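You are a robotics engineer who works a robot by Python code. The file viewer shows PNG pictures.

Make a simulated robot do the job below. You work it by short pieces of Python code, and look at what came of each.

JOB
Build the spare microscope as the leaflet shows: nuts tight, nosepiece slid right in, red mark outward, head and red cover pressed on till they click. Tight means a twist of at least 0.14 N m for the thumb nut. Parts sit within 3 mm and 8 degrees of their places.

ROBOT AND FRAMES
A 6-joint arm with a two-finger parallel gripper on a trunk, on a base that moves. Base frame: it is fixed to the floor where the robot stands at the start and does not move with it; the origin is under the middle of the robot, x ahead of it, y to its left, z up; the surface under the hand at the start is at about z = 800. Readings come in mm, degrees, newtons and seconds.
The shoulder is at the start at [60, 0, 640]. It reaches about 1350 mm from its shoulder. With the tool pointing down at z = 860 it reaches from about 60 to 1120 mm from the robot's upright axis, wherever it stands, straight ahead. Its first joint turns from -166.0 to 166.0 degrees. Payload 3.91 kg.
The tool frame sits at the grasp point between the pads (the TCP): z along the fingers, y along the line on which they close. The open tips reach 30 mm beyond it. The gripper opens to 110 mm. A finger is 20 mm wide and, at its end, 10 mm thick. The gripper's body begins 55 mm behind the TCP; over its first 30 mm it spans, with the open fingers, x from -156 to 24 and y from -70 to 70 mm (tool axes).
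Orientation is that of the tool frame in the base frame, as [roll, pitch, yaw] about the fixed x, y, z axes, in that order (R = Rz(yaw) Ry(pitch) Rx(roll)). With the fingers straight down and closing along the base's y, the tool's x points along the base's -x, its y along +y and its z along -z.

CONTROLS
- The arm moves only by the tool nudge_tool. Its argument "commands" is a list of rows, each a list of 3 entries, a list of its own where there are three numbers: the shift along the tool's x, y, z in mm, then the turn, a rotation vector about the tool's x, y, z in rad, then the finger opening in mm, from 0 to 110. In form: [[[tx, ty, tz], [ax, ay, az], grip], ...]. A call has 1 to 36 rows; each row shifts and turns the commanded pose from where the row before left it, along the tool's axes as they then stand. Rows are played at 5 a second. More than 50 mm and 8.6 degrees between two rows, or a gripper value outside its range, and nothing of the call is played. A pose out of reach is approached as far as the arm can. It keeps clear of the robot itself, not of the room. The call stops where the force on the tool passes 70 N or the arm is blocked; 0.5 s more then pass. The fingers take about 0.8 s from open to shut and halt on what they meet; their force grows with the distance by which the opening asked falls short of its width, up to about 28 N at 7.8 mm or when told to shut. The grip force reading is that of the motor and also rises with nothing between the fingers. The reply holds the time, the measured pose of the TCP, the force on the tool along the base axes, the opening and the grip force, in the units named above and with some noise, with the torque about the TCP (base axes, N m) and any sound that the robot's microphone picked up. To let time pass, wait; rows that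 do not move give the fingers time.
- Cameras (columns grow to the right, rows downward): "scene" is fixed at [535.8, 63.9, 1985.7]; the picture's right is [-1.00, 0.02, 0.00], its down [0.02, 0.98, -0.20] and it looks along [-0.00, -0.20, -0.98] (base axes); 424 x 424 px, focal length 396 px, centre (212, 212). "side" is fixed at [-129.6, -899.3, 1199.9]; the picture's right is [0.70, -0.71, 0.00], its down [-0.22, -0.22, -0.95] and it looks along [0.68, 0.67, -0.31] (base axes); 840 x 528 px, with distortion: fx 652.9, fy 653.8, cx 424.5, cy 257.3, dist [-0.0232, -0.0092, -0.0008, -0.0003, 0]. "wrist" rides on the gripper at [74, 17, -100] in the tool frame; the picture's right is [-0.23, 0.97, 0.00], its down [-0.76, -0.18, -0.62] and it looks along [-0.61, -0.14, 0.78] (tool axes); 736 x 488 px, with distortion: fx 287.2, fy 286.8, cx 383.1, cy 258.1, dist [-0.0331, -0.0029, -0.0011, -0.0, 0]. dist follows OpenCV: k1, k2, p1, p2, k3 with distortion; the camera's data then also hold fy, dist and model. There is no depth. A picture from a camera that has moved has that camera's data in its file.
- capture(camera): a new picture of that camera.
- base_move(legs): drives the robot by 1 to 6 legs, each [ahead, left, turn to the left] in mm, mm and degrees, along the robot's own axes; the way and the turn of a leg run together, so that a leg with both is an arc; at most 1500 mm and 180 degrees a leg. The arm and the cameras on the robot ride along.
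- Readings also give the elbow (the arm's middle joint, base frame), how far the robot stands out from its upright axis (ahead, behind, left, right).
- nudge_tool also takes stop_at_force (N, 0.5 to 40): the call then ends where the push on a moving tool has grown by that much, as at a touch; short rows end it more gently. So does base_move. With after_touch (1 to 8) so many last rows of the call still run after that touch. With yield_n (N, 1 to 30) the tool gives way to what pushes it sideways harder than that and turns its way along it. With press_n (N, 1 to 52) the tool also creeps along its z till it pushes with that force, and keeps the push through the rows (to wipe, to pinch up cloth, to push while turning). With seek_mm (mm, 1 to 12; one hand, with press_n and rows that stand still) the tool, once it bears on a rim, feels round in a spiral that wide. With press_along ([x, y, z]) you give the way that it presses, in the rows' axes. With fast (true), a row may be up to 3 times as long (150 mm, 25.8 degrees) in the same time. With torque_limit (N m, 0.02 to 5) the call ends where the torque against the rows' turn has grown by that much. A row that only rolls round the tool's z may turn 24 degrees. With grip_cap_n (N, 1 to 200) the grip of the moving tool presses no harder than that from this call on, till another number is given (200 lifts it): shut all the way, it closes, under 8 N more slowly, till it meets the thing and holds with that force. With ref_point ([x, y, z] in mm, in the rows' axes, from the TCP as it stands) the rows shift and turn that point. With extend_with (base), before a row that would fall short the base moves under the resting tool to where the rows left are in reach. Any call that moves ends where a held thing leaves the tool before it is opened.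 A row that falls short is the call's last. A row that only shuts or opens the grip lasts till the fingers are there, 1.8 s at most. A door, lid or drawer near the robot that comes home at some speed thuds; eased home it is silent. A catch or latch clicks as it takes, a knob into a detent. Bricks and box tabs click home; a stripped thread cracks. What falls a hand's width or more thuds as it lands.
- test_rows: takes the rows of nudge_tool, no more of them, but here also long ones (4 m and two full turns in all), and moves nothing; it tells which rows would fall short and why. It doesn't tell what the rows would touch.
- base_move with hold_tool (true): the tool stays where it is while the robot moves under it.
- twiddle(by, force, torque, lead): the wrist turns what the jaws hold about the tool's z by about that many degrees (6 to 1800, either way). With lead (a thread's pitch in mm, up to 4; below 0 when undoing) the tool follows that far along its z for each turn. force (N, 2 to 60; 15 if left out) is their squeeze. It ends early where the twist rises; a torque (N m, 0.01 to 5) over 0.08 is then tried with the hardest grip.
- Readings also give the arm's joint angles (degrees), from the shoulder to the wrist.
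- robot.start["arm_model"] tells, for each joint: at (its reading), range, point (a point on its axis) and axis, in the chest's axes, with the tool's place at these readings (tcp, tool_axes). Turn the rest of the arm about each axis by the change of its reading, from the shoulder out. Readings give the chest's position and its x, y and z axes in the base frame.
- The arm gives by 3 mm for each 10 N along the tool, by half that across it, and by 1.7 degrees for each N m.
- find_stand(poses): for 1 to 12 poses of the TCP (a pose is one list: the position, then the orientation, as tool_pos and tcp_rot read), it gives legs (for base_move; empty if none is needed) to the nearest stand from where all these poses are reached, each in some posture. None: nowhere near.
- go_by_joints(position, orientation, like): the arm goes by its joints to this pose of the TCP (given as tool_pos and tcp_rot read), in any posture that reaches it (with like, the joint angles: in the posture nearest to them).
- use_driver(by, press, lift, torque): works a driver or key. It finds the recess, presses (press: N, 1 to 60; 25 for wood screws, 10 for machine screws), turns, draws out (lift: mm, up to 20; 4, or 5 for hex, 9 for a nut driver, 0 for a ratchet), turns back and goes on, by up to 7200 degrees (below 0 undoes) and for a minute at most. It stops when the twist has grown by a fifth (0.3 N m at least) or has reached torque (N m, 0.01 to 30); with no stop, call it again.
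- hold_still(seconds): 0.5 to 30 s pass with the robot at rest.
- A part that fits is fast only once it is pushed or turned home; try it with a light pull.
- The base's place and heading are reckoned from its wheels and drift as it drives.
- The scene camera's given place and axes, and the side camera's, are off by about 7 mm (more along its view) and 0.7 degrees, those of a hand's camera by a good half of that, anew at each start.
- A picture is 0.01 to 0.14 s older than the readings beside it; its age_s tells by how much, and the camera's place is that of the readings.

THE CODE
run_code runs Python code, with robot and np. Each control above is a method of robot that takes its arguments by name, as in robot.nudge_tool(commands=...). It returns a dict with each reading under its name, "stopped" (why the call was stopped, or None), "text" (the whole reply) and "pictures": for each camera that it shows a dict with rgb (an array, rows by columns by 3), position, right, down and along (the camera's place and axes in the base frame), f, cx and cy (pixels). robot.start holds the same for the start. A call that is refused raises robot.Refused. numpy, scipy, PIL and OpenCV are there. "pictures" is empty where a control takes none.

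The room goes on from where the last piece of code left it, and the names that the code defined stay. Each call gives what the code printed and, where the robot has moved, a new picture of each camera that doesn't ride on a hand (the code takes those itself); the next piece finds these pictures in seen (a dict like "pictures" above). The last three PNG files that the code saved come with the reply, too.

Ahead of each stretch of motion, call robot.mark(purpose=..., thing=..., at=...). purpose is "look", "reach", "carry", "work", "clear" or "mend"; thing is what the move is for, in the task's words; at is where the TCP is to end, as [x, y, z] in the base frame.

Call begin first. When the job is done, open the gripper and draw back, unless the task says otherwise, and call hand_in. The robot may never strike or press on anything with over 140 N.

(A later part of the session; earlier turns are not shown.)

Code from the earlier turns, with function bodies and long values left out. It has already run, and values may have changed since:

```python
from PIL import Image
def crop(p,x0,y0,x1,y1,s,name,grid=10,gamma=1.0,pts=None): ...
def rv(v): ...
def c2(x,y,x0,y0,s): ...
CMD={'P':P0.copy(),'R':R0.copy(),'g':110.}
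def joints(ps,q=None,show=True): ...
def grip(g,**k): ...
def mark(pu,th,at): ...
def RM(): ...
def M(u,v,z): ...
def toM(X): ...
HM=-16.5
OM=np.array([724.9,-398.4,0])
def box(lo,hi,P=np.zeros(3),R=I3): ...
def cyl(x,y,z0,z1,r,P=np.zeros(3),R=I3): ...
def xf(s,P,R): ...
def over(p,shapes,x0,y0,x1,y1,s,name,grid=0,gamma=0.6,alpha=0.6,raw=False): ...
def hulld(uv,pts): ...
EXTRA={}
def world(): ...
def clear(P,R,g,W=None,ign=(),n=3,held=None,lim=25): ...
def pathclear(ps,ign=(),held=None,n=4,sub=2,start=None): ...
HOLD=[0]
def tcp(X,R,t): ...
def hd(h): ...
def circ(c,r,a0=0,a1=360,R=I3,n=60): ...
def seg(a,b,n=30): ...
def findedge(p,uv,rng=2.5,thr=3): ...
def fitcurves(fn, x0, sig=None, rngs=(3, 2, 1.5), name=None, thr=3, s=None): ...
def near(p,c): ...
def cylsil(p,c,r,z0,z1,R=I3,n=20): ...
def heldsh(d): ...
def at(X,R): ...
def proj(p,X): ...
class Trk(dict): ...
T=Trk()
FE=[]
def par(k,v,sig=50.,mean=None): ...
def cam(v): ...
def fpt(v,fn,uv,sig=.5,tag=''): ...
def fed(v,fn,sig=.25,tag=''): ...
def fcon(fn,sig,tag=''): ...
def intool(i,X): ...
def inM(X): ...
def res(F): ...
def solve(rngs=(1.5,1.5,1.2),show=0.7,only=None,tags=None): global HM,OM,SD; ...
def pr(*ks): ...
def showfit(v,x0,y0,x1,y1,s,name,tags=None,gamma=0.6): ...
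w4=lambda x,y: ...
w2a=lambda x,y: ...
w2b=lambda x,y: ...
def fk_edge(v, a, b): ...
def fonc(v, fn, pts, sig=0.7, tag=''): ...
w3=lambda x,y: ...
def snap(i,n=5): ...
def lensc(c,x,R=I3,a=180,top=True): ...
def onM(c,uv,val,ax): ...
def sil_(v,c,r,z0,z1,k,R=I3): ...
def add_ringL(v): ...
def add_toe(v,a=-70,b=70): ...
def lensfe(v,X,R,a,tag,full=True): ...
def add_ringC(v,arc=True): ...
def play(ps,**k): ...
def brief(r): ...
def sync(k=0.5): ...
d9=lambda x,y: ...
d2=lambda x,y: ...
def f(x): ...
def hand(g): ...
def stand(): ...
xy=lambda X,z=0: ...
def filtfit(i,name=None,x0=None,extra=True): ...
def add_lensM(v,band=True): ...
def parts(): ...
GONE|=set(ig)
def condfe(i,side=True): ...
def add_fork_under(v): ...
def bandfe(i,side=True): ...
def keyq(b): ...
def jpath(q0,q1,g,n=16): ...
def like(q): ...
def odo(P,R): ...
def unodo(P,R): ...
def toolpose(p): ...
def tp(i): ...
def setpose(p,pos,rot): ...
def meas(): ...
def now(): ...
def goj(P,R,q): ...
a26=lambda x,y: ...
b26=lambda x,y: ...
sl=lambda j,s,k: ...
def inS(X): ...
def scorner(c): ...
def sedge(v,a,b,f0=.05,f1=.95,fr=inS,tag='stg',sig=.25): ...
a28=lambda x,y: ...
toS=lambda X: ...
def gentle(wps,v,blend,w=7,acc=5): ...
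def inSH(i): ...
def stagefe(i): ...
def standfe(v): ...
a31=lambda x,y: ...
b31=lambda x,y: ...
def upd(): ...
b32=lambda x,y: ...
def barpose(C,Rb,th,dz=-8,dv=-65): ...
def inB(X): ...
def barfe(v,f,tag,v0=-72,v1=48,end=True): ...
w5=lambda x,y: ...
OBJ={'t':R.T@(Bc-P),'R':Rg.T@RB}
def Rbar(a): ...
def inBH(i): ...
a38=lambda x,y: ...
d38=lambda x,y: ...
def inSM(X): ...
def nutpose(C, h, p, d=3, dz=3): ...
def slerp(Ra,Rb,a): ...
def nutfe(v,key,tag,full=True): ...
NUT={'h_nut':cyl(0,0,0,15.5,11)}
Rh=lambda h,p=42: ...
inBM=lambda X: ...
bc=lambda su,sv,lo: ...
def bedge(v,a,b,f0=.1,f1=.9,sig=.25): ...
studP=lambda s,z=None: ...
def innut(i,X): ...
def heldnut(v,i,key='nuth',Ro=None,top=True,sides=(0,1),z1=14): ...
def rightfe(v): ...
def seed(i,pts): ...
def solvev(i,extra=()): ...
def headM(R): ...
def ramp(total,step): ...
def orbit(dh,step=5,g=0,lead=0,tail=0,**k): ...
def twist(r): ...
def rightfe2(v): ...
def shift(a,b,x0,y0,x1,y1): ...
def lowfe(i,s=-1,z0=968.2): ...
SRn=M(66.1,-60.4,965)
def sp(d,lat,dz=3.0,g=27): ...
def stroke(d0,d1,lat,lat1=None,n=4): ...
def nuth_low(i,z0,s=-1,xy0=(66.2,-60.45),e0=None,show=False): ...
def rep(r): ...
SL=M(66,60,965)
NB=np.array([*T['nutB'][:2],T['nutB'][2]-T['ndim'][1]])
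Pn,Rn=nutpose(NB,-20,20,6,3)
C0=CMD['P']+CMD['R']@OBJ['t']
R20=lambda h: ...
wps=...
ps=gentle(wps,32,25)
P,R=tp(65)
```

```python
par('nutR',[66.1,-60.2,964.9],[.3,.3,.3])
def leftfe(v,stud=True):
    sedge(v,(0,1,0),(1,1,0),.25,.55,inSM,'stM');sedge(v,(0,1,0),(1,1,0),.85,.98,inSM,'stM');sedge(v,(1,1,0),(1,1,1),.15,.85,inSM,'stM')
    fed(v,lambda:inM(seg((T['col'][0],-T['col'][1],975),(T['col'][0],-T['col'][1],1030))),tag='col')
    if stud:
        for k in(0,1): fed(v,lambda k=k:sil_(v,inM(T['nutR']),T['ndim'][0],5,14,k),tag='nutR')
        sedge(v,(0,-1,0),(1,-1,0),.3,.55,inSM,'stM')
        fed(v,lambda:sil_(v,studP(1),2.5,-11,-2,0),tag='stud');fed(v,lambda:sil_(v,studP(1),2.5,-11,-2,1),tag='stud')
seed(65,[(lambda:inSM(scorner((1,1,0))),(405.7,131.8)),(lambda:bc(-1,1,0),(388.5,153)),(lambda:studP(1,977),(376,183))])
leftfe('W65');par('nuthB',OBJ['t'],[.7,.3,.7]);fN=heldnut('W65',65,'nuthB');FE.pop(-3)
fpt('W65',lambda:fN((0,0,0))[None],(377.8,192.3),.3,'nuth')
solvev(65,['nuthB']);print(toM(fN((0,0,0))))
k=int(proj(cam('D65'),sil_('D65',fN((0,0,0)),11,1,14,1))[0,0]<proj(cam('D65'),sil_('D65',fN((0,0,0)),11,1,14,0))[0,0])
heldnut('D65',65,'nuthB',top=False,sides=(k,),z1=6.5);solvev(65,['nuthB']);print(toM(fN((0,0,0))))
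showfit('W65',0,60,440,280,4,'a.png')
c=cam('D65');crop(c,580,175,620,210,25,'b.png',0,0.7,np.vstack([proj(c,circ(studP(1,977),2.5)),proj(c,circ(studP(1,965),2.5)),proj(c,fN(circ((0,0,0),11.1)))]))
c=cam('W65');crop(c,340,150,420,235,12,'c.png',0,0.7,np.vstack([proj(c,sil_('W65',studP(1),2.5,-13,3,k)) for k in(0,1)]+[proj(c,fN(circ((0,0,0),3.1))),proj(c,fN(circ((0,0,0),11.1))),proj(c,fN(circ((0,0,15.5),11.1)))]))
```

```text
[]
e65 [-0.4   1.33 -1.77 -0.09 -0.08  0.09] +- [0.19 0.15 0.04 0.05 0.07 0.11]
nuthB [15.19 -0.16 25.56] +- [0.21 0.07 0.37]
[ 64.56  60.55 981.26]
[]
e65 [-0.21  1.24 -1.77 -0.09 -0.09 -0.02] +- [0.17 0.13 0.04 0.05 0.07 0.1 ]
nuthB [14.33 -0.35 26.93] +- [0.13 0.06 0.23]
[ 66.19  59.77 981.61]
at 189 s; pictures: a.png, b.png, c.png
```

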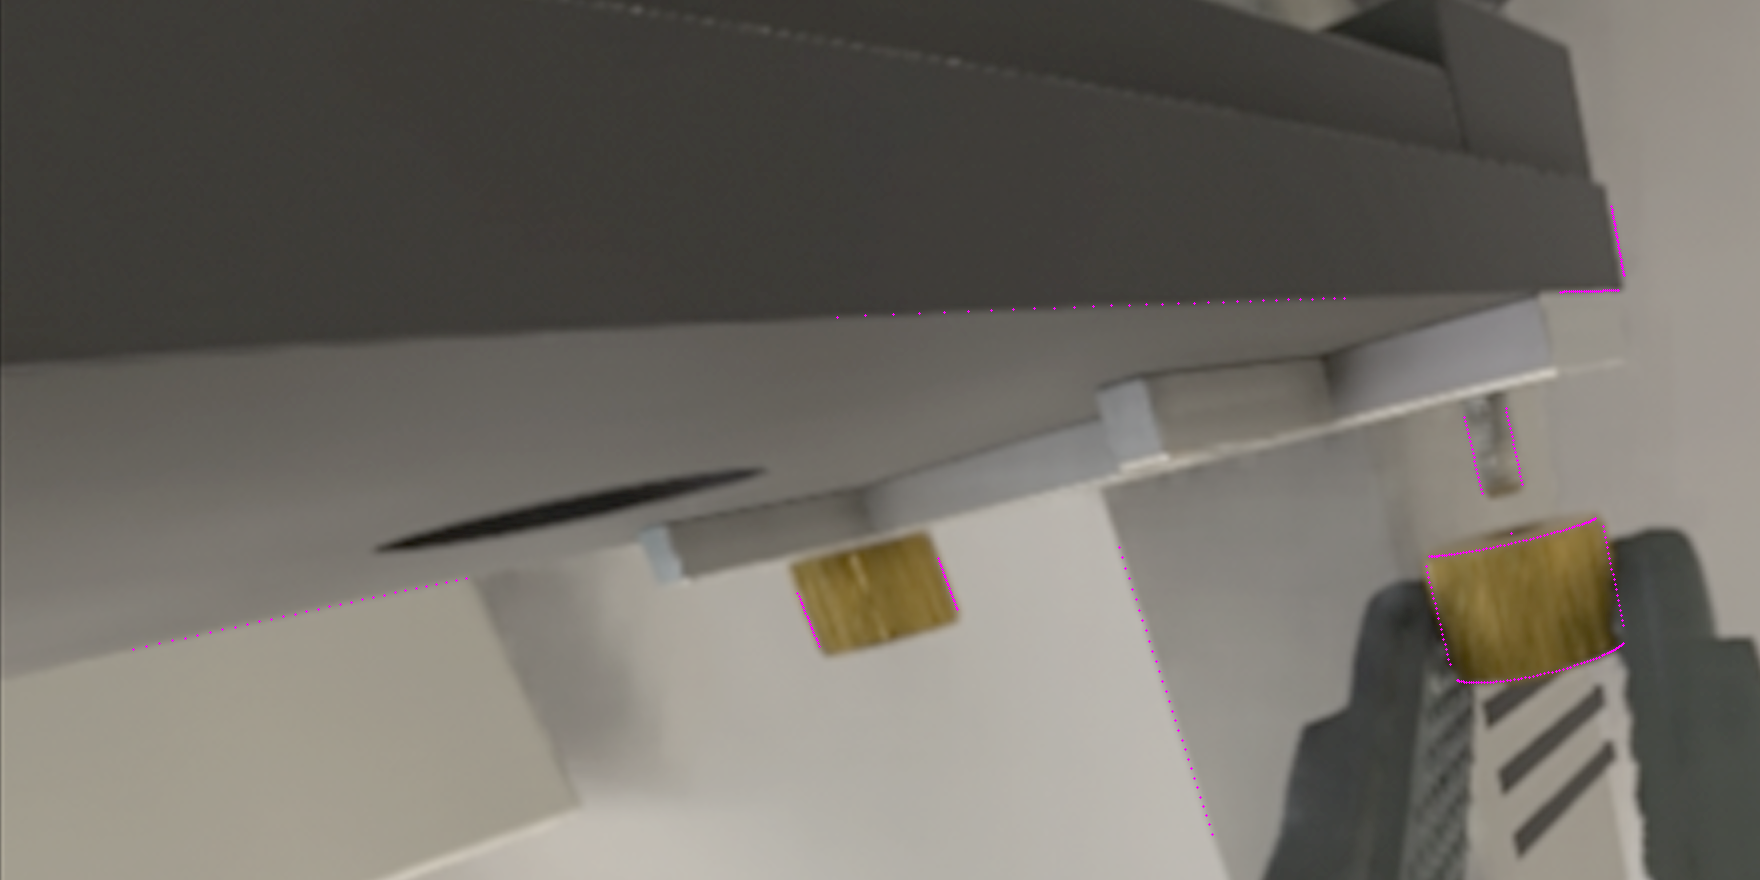

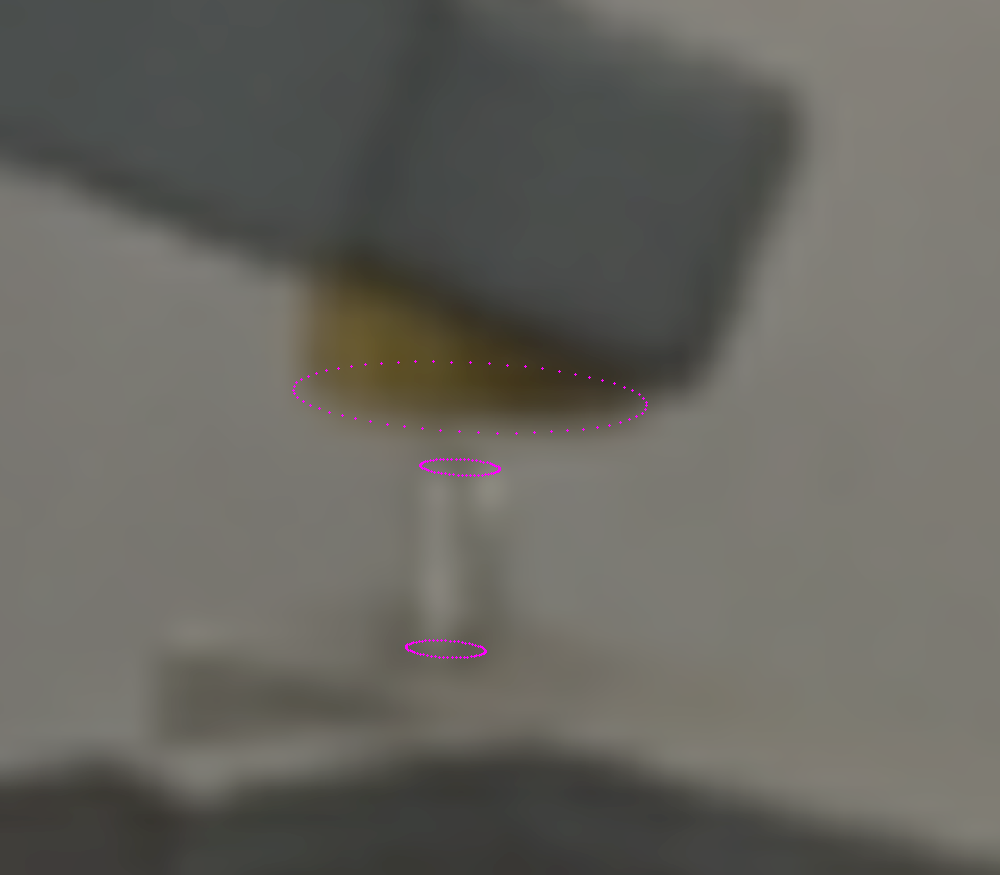

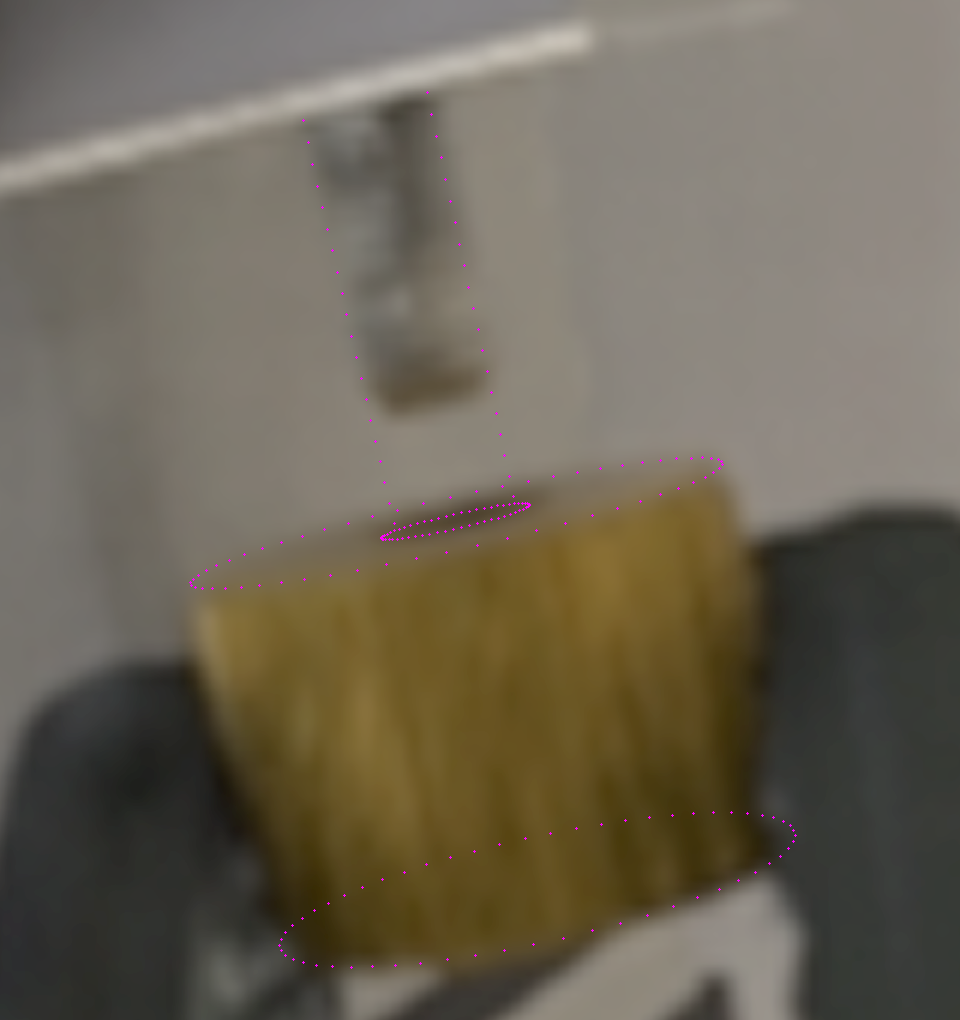

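```python
CMD['P'],CMD['R']=tp(65);OBJ['t']=T['nuthB'].copy();Rc=CMD['R'].copy()
Rz=lambda a:rv([0,0,np.radians(a)])@Rc
ps=[(at(M(66.1,59.7,z),Rz(a)),Rz(a),0) for z,a in ((979.5,0),(977.7,0),(976,0),(974.3,0),(972.8,2),(971.5,6),(970.2,10),(969,12),(967.5,12),(966,12),(964.5,12))]
print(pathclear(ps[:-2],ign=['studL'],held=heldsh(NUT),n=8))
r=play(ps,stop_at_force=4)
print(toM(meas()[0]+meas()[1]@OBJ['t']),headM(meas()[1]))
snap(66)
Image.fromarray(np.hstack([crop(W65,320,130,440,260,7,None,10,0.7),crop(W66,320,130,440,260,7,None,10,0.7)])).save('a.png')
crop(D66,580,175,620,210,20,'b.png',0,0.7)
```

```text
[(2.8, 'h_nut', 'Mh_bar', 8), (5.9, 'tip+', 'Mh_bar', 8), (5.9, 'tip-', 'Mh_bar', 8), (8.0, 'h_nut', 'Mh_p1', 8), (9.9, 'tip-', 'Mh_p1', 8), (10.9, 'h_nut', 'stageM', 8), (13.0, 'body', 'railL', 0), (14.2, 'rail', 'railL', 0)]
t 190.6 pos [794.5, -350.9, 995.1] rot [-179.4, 70.2, 149.8] F [1.2, 1.5, -0.7] M [0.01, -0.02, 0.03] open 21.2 gf 16.0
    ["stopped in row 8: the force on the tool changed by as much as was asked; the commanded pose now lies on the row's line, as far along as the tool got"]
    err [2.65 0.82 8.43] [-0.08  0.13 -6.78]
[ 67.85  58.8  972.9 ] -15.026412625646259
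at 191 s; pictures: scene, side, a.png, b.png
```

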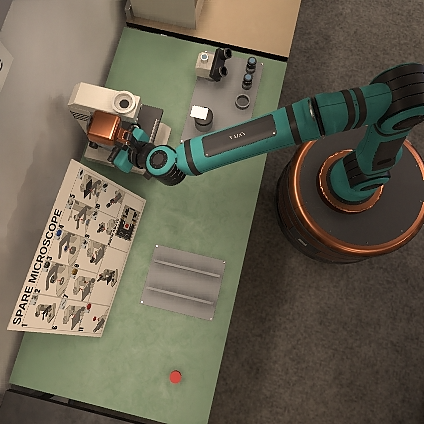

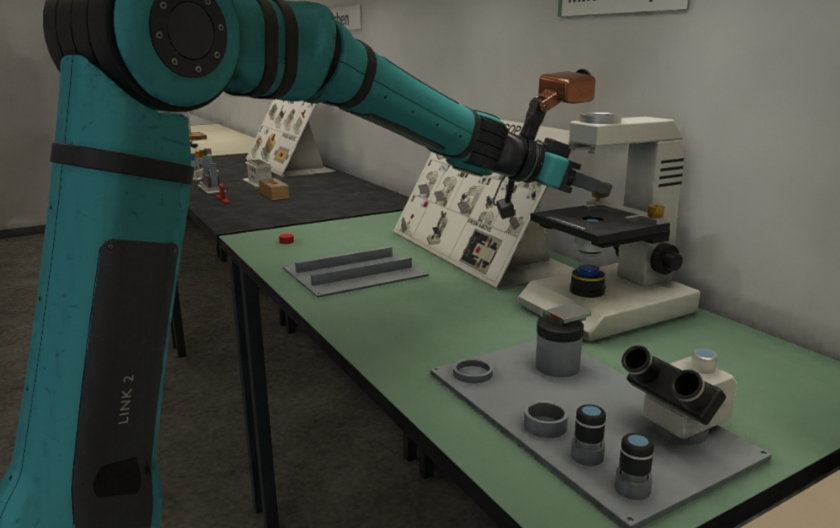

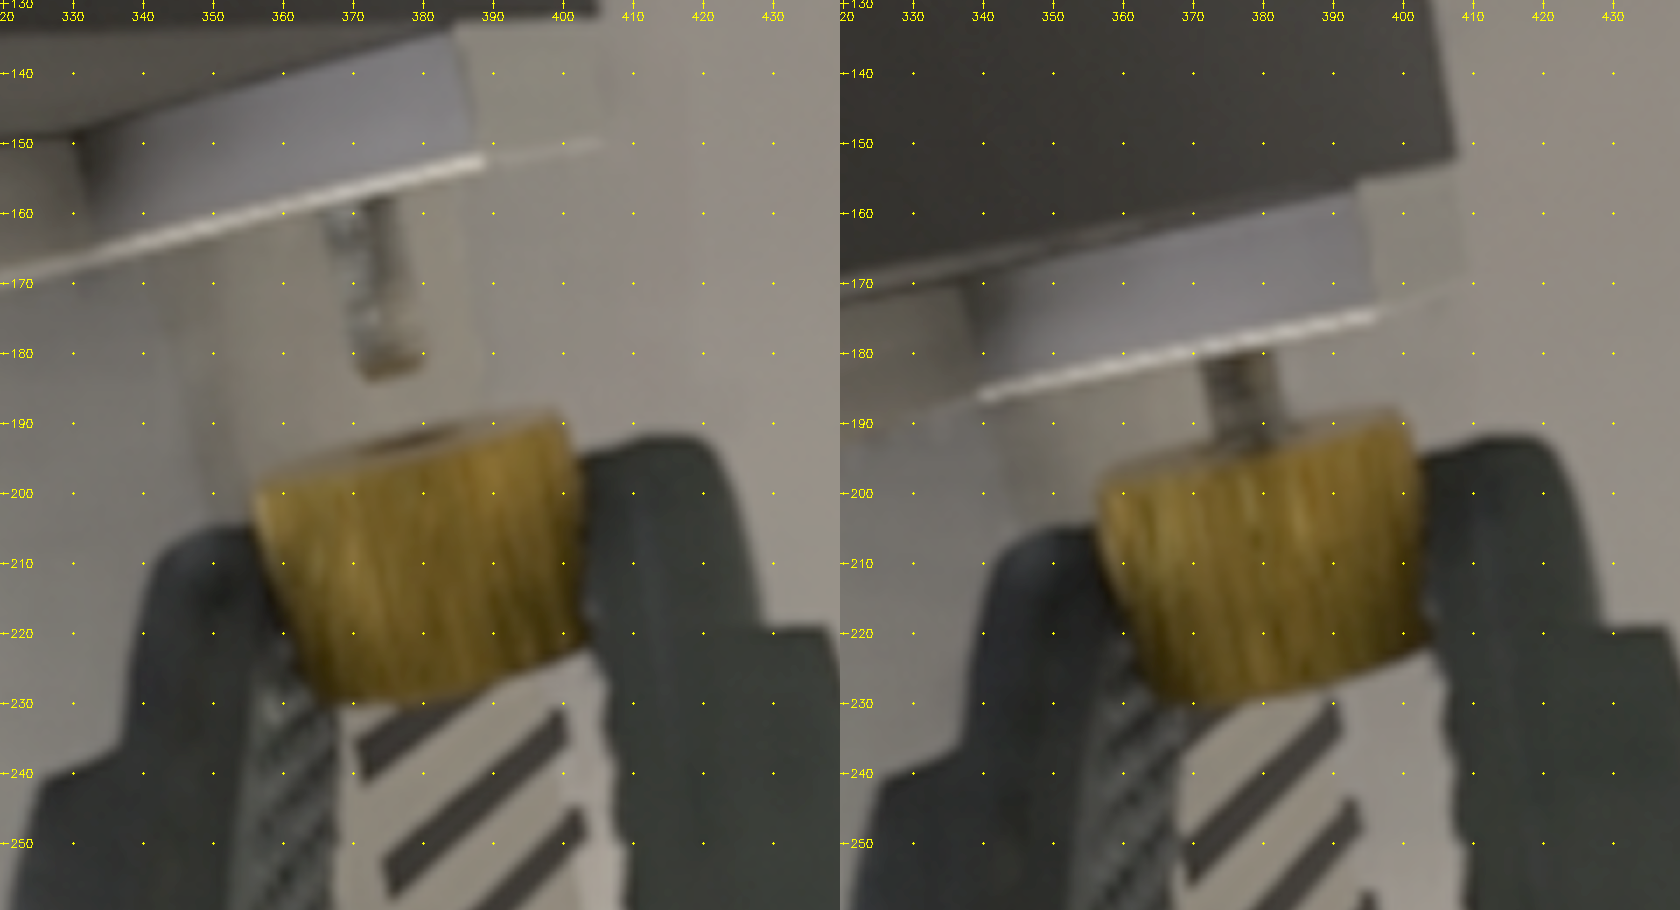

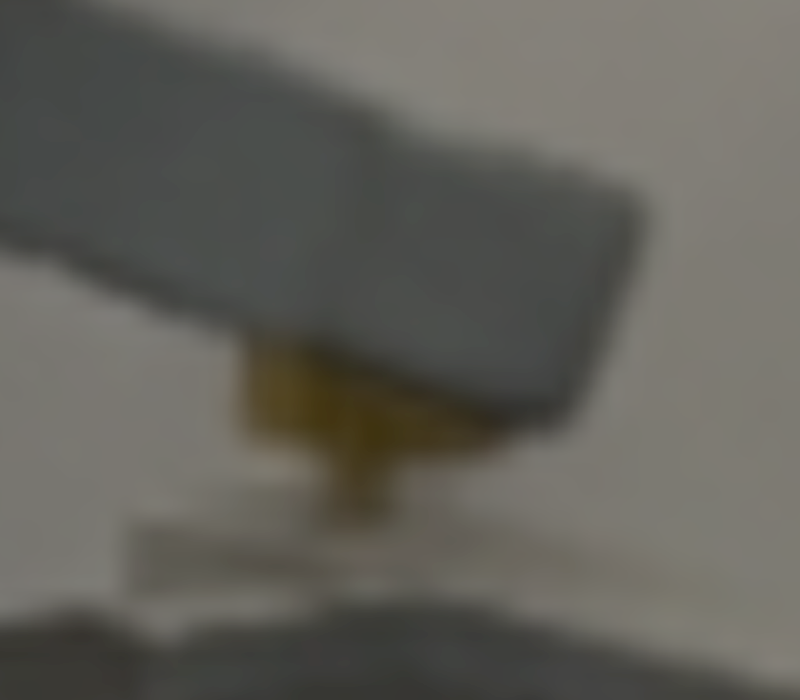

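```python
C=CMD['P']+CMD['R']@OBJ['t'];Rc=CMD['R'].copy();y=Rc[:,1]
ps=[(at(C+y*l-[0,0,dz],Rz(a)),Rz(a),0) for dz,a,l in ((0.8,2,0.6),(1.8,4.5,0.9),(3,6,1.0),(4.3,6,1.0),(5.6,6,1),(7,6,1),(8.5,6,1))]
r=play(ps,stop_at_force=4.5)
print(toM(meas()[0]+meas()[1]@OBJ['t']),headM(meas()[1]))
snap(67)
Image.fromarray(np.hstack([crop(W66,320,130,440,260,7,None,10,0.7),crop(W67,320,130,440,260,7,None,10,0.7)])).save('a.png')
crop(W67,0,0,736,488,1.6,'b.png',0,0.7)
```

```text
t 192.7 pos [793.9, -353.0, 991.1] rot [-179.0, 70.2, 155.8] F [-0.3, -1.4, 2.2] M [-0.03, -0.05, -0.02] open 20.9 gf 15.9
    ["stopped in row 7: the force on the tool changed by as much as was asked; the commanded pose now lies on the row's line, as far along as the tool got"]
    err [ 1.39 -2.39  5.67] [-0.21  0.18 -0.36]
[ 68.3   58.52 968.9 ] -9.451535229836878
at 193 s; pictures: scene, side, a.png, b.png
```

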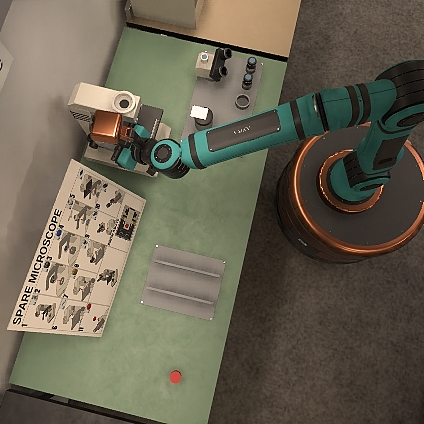

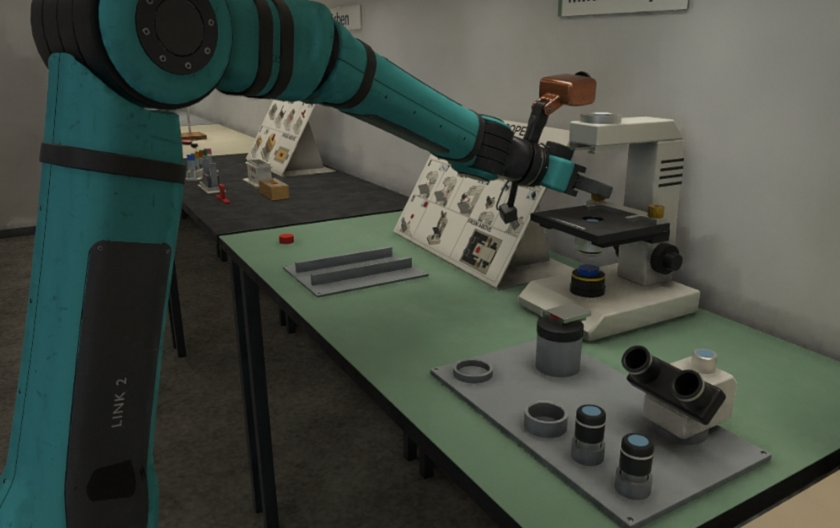

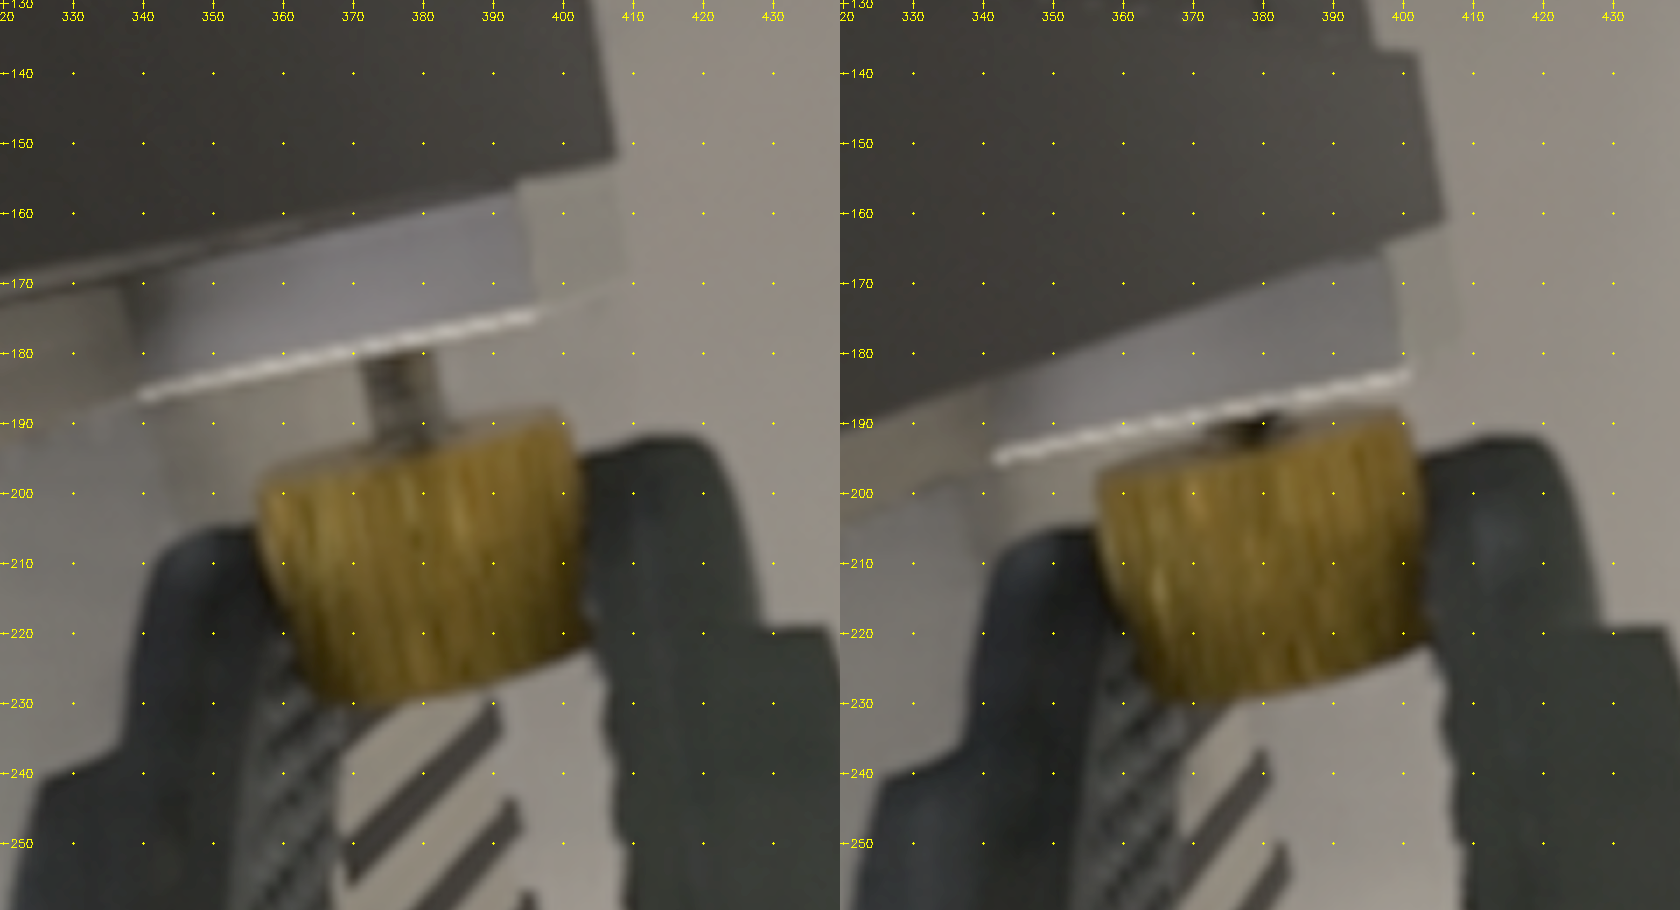

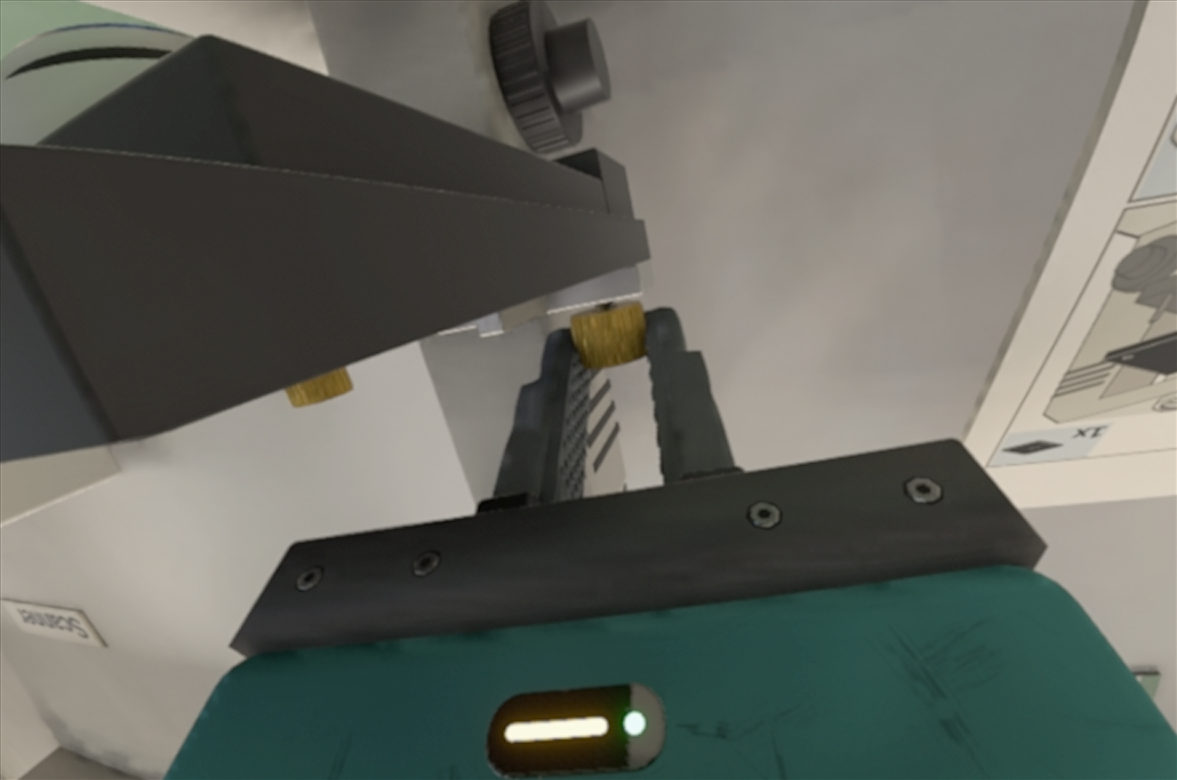

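```python
seed(67,[(lambda:inSM(scorner((1,1,0))),(406.3,161.3)),(lambda:bc(-1,1,0),(400.8,183.5)),(lambda:inSM(scorner((0,1,0))),c2(118,441,0,0,1.6))])
leftfe('W67',False);sedge('W67',(0,1,0),(0,1,1),.15,.6,inSM,'stM');solvev(67)
par('nuth67',T['nuthB'],[.5,.3,.5]);fN=heldnut('W67',67,'nuth67');FE.pop(-3);solvev(67,['nuth67']);print(toM(fN((0,0,0))))
L=stand()['leaflet']
a=over(cam('W67'),[L],560,0,736,330,3,None,0,0.8,0.7,True);b=over(cam('W65'),[L],560,0,736,330,3,None,0,0.8,0.7,True);c_=over(cam('W62'),[L],500,0,676,330,3,None,0,0.8,0.7,True)
Image.fromarray(np.hstack([a,b,c_])).save('a.png')
```

```text
[]
e67 [-1.44  1.92 -1.4   0.05  0.04 -0.05] +- [0.26 0.17 0.04 0.12 0.08 0.12]
[]
e67 [-1.45  1.94 -1.4   0.05  0.03 -0.05] +- [0.26 0.17 0.04 0.12 0.08 0.12]
nuth67 [14.75 -0.38 26.47] +- [0.19 0.07 0.33]
[ 65.95  60.1  968.06]
at 193 s; pictures: a.png
```

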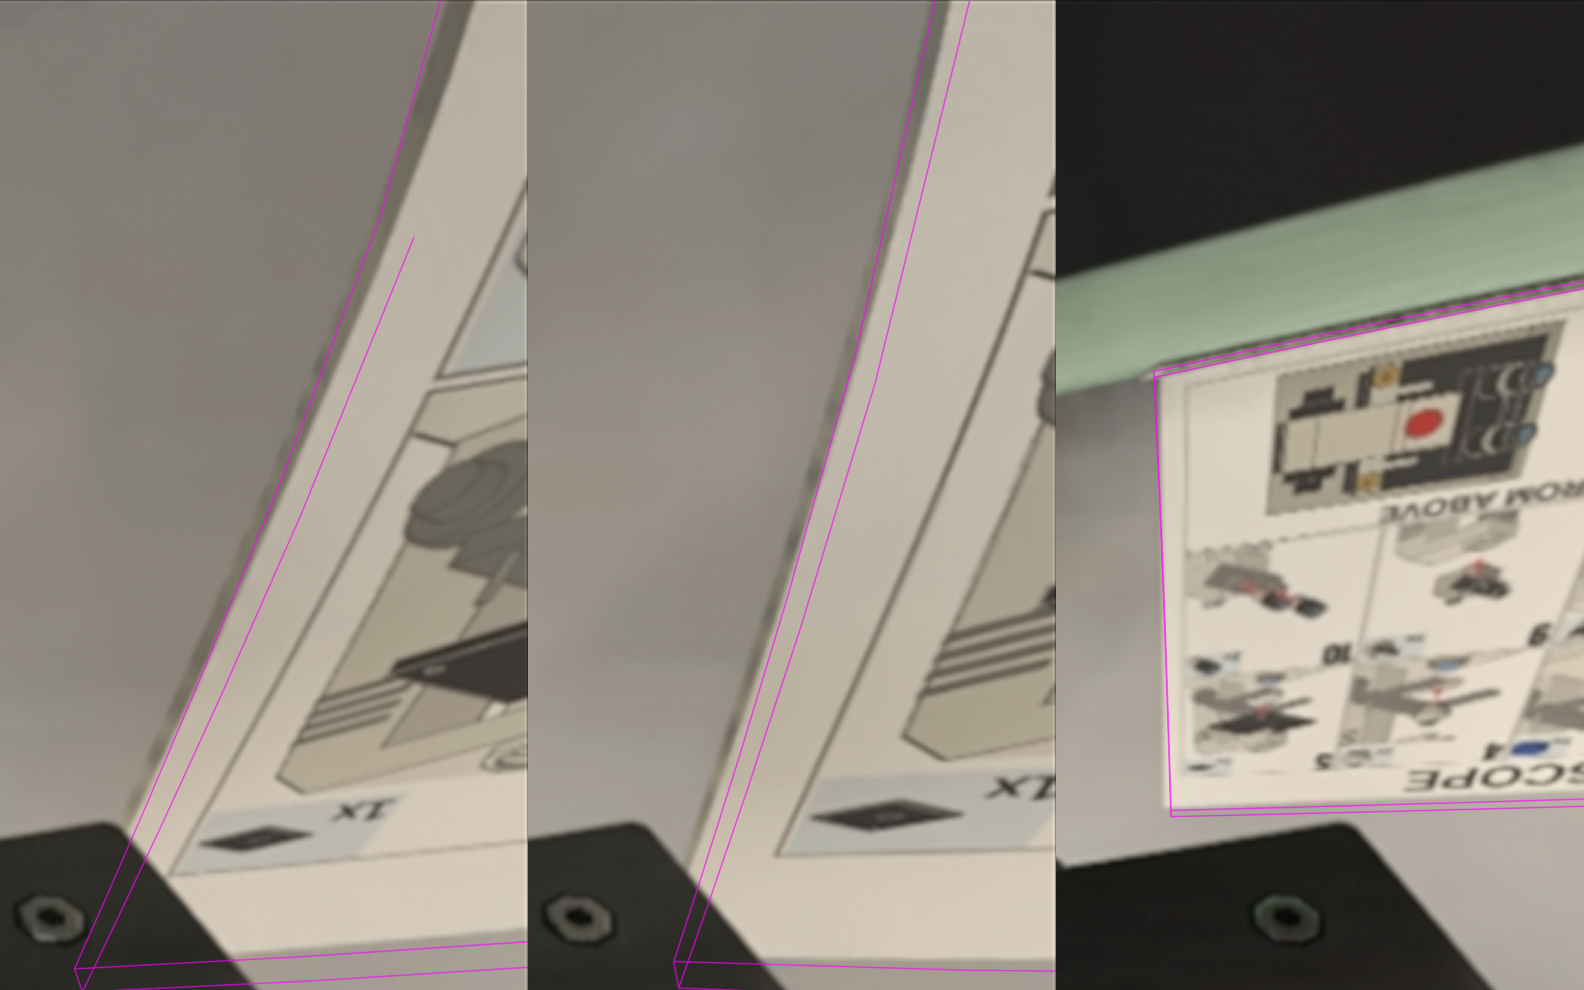

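```python
CMD['P'],CMD['R']=tp(67);OBJ['t']=T['nuth67'].copy()
mark('work','second thumb nut',at(M(66,60,968),R20(-38)))
r=orbit(-29,4.5,press_n=3,press_along=(CMD['R'].T@[0,0,-1.]).round(4).tolist(),yield_n=4)
snap(68)
crop(W68,0,0,736,488,1.6,'a.png',0,0.7)
over(cam('W68'),[cyl(SL[0],SL[1],968,983.5,11.1),EXTRA['Mh_bar']],320,130,450,250,10,'b.png',10,0.7,0.4,True)
```

```text
t 194.8 pos [798.7, -344.9, 990.3] rot [-178.7, 70.2, 127.3] F [-2.0, -1.4, 2.7] M [-0.07, 0.1, -0.02] open 20.9 gf 15.2
heading -38.3 pitch 19.8 roll -0.4 nut [ 64.13  60.22 967.25] Tz 0.029
at 195 s; pictures: scene, side, a.png, b.png
```

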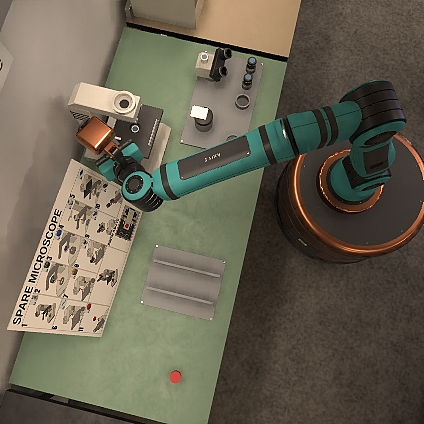

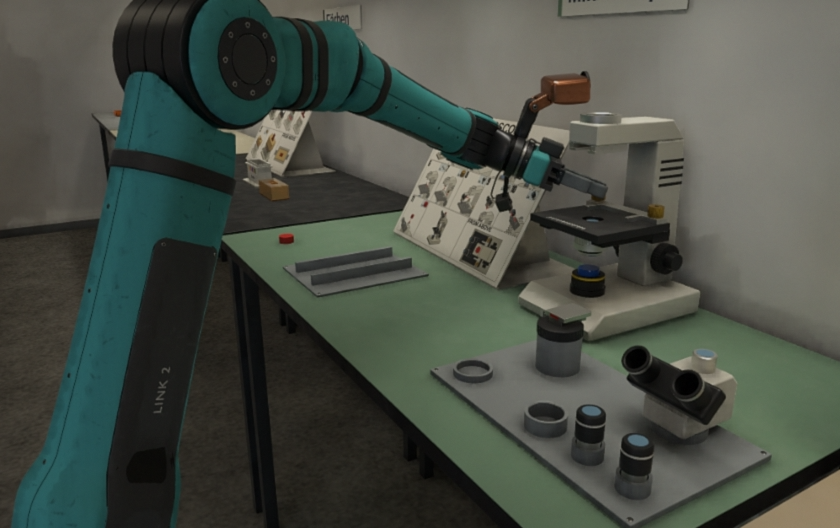

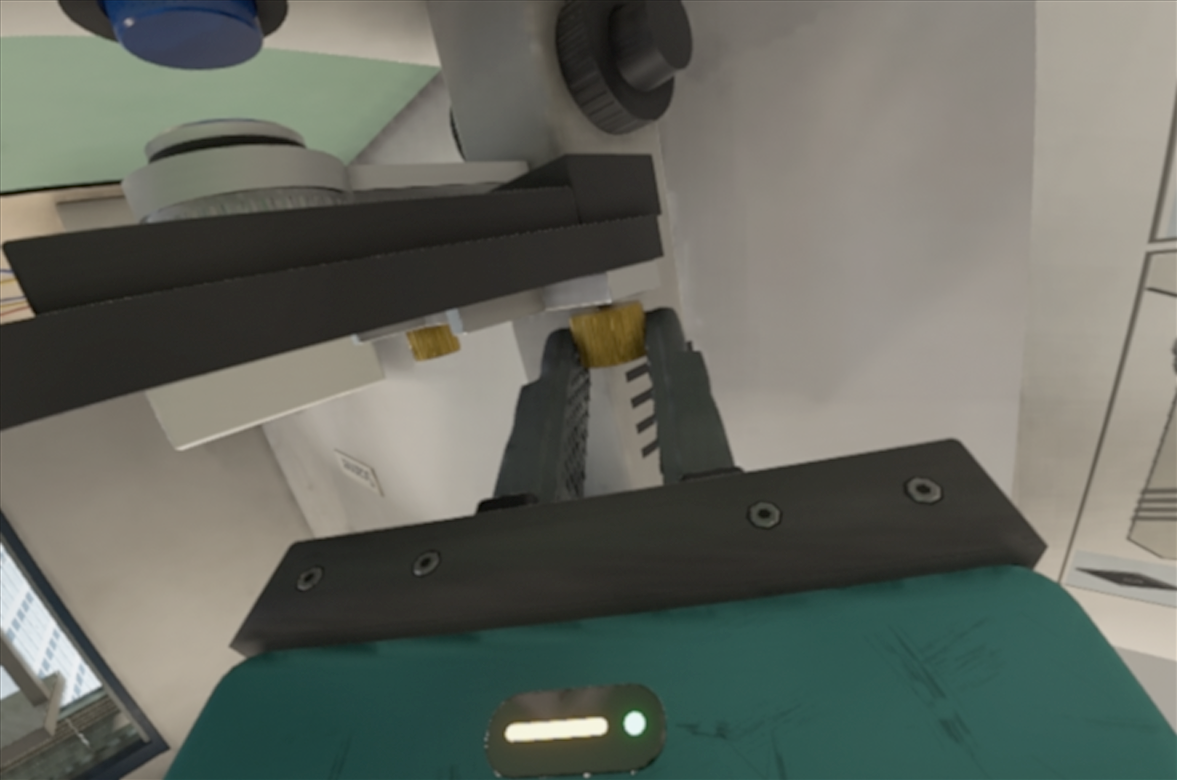

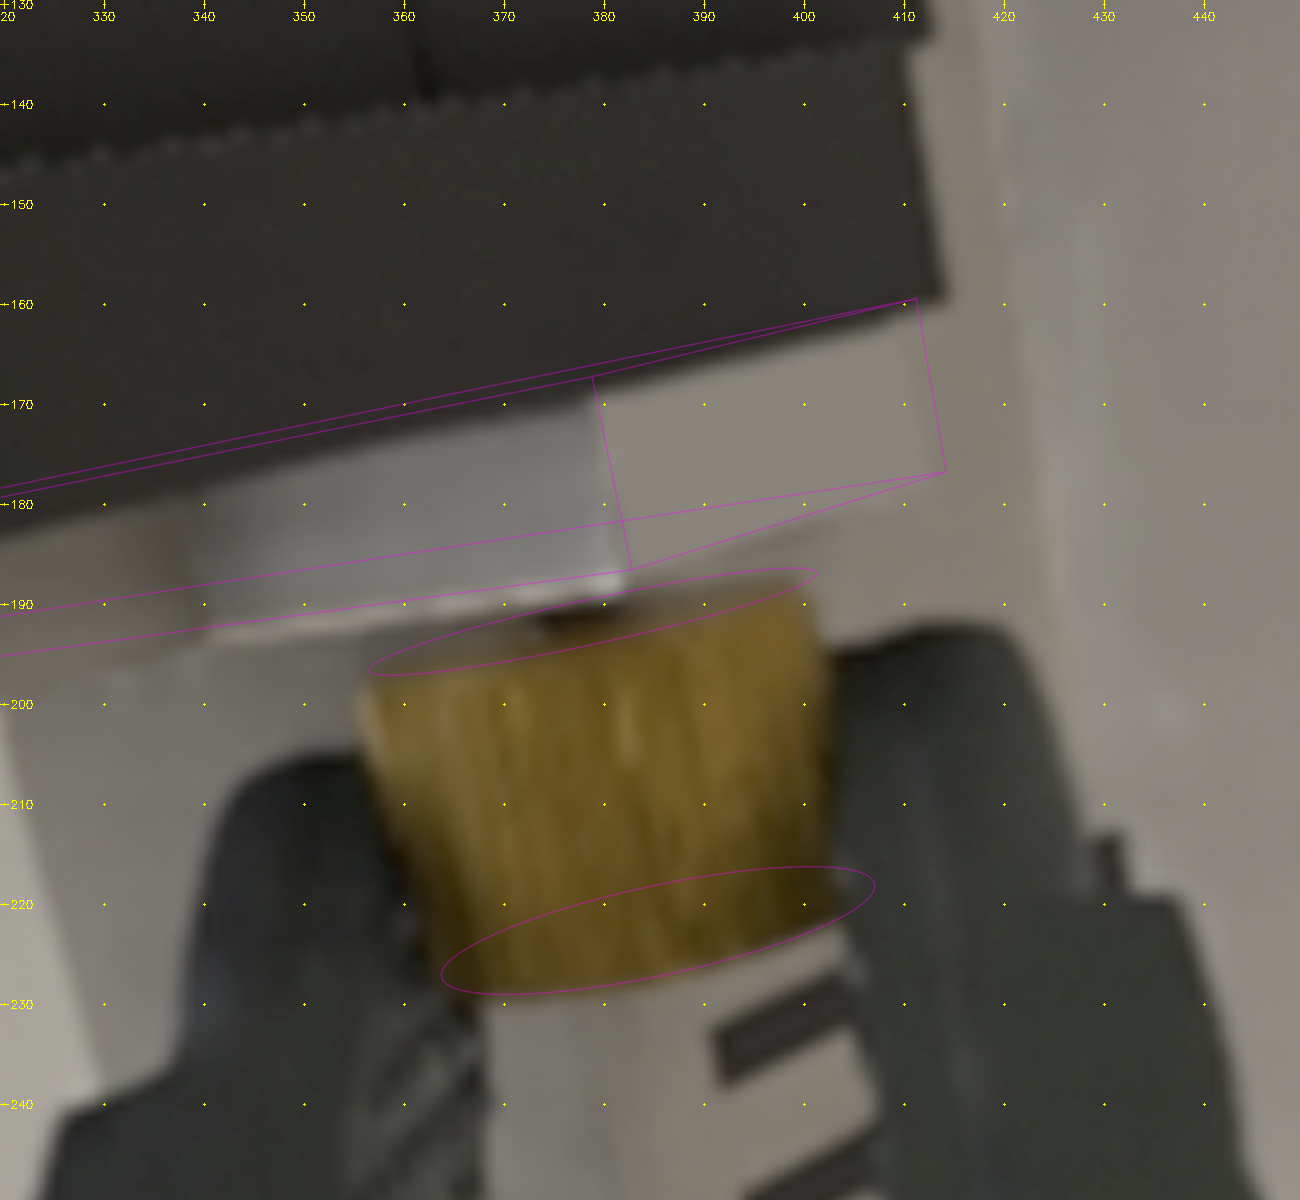

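```python
_stand3=stand
def stand():
    S=_stand3();S['column']=box((91,-29,844),(136,29,1072),OM,RM());return S
seed(68,[(lambda:inSM(scorner((1,1,0))),(414.5,160)),(lambda:bc(-1,1,0),(382,189))])
nuth_low(68,968,1,(66,60))
Wd=world()
for h in (-31,-34):
  for p in (17,20):
    o=[]
    for d in (1,13,26):
        for s in(-2.7,2.7):
            P,R=nutpose(SL,h,p,d,3);o+=[(*a,d,s) for a in clear(P+R[:,1]*s,R,27,Wd,['studL','Mh_bar','Mh_p1',('tip+','stageM'),('tip-','stageM')],4,lim=15)]
    print(h,p,sorted(o)[:4])
```

```text
[]
68 e [ 0.45  1.75 -0.53] nut [ 66.05  60.03 967.99]
-31 17 [(5.6, 'tip-', 'column', 26, 2.7), (6.1, 'tip-', 'column', 26, -2.7), (13.4, 'rail', 'leaflet', 13, 2.7), (14.4, 'rail', 'leaflet', 26, 2.7)]
-31 20 [(4.6, 'tip-', 'column', 26, 2.7), (5.2, 'tip-', 'column', 26, -2.7), (14.6, 'rail', 'leaflet', 13, 2.7)]
-34 17 [(6.3, 'tip-', 'column', 26, 2.7), (7.7, 'tip-', 'column', 26, -2.7), (9.8, 'rail', 'leaflet', 13, 2.7), (10.1, 'rail', 'leaflet', 1, 2.7)]
-34 20 [(5.3, 'tip-', 'column', 26, 2.7), (6.8, 'tip-', 'column', 26, -2.7), (11.1, 'rail', 'leaflet', 13, 2.7), (11.8, 'rail', 'leaflet', 1, 2.7)]
at 195 s; pictures: none, as the robot has not moved
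```

```python
CMD['P'],CMD['R']=tp(68);CMD['P']=CMD['P']+[0.3,0.2,-0.4];HOLD[0]=0
hs=-34.5;Rs=Rh(hs,17);SRn0=SRn.copy();SRn=M(66,60,965)
def sp(d,lat,dz=3.2,g=26): return (tcp(SRn+hd(HM+hs)*d+hd(HM+hs+90)*lat+[0,0,dz],Rs,(10,0,30)),Rs,g)
ps=[(CMD['P'],CMD['R'],26),sp(3,0,4)]+stroke(2,25,-3.7,n=4)
print(pathclear(ps,ign=['studL'],n=6))
r=play(ps);rep(r)
snap(69,4);nuth_low(69,967.7,1,(66,60),e0=T['e68'])
P,R=tp(69);X=P+R@[10,0,30]-SRn;print('d',X@hd(HM+hs),'lat',X@R[:,1],'dz',X[2])
showfit('W69',320,140,450,260,8,'a.png',gamma=0.7)
```

```text
[(3.6, 'tip+', 'Mh_bar', 2), (3.6, 'tip-', 'Mh_bar', 2), (3.6, 'tip-', 'Mh_p1', 2), (7.1, 'rail', 'leaflet', 0), (9.0, 'tip-', 'column', 6), (11.7, 'tip+', 'stageM', 2)]
t 196.9 pos [808.8, -361.5, 985.7] rot [179.7, 72.9, 129.5] F [4.0, 5.9, -1.0] M [0.01, -0.02, 0.0] open 27.1 gf 3.5
    err [ 1.71  0.36 -0.43] [ 0.13 -0.    0.1 ]
F lat 6.8 F fwd -2.0
[('W69', 'nz', 0.7)]
69 e [-1.05  1.8  -0.98] nut [ 66.07  60.06 967.87]
d 23.75122158308825 lat -1.8933526126798426 dz 2.0350580257091906
at 197 s; pictures: scene, side, a.png
```

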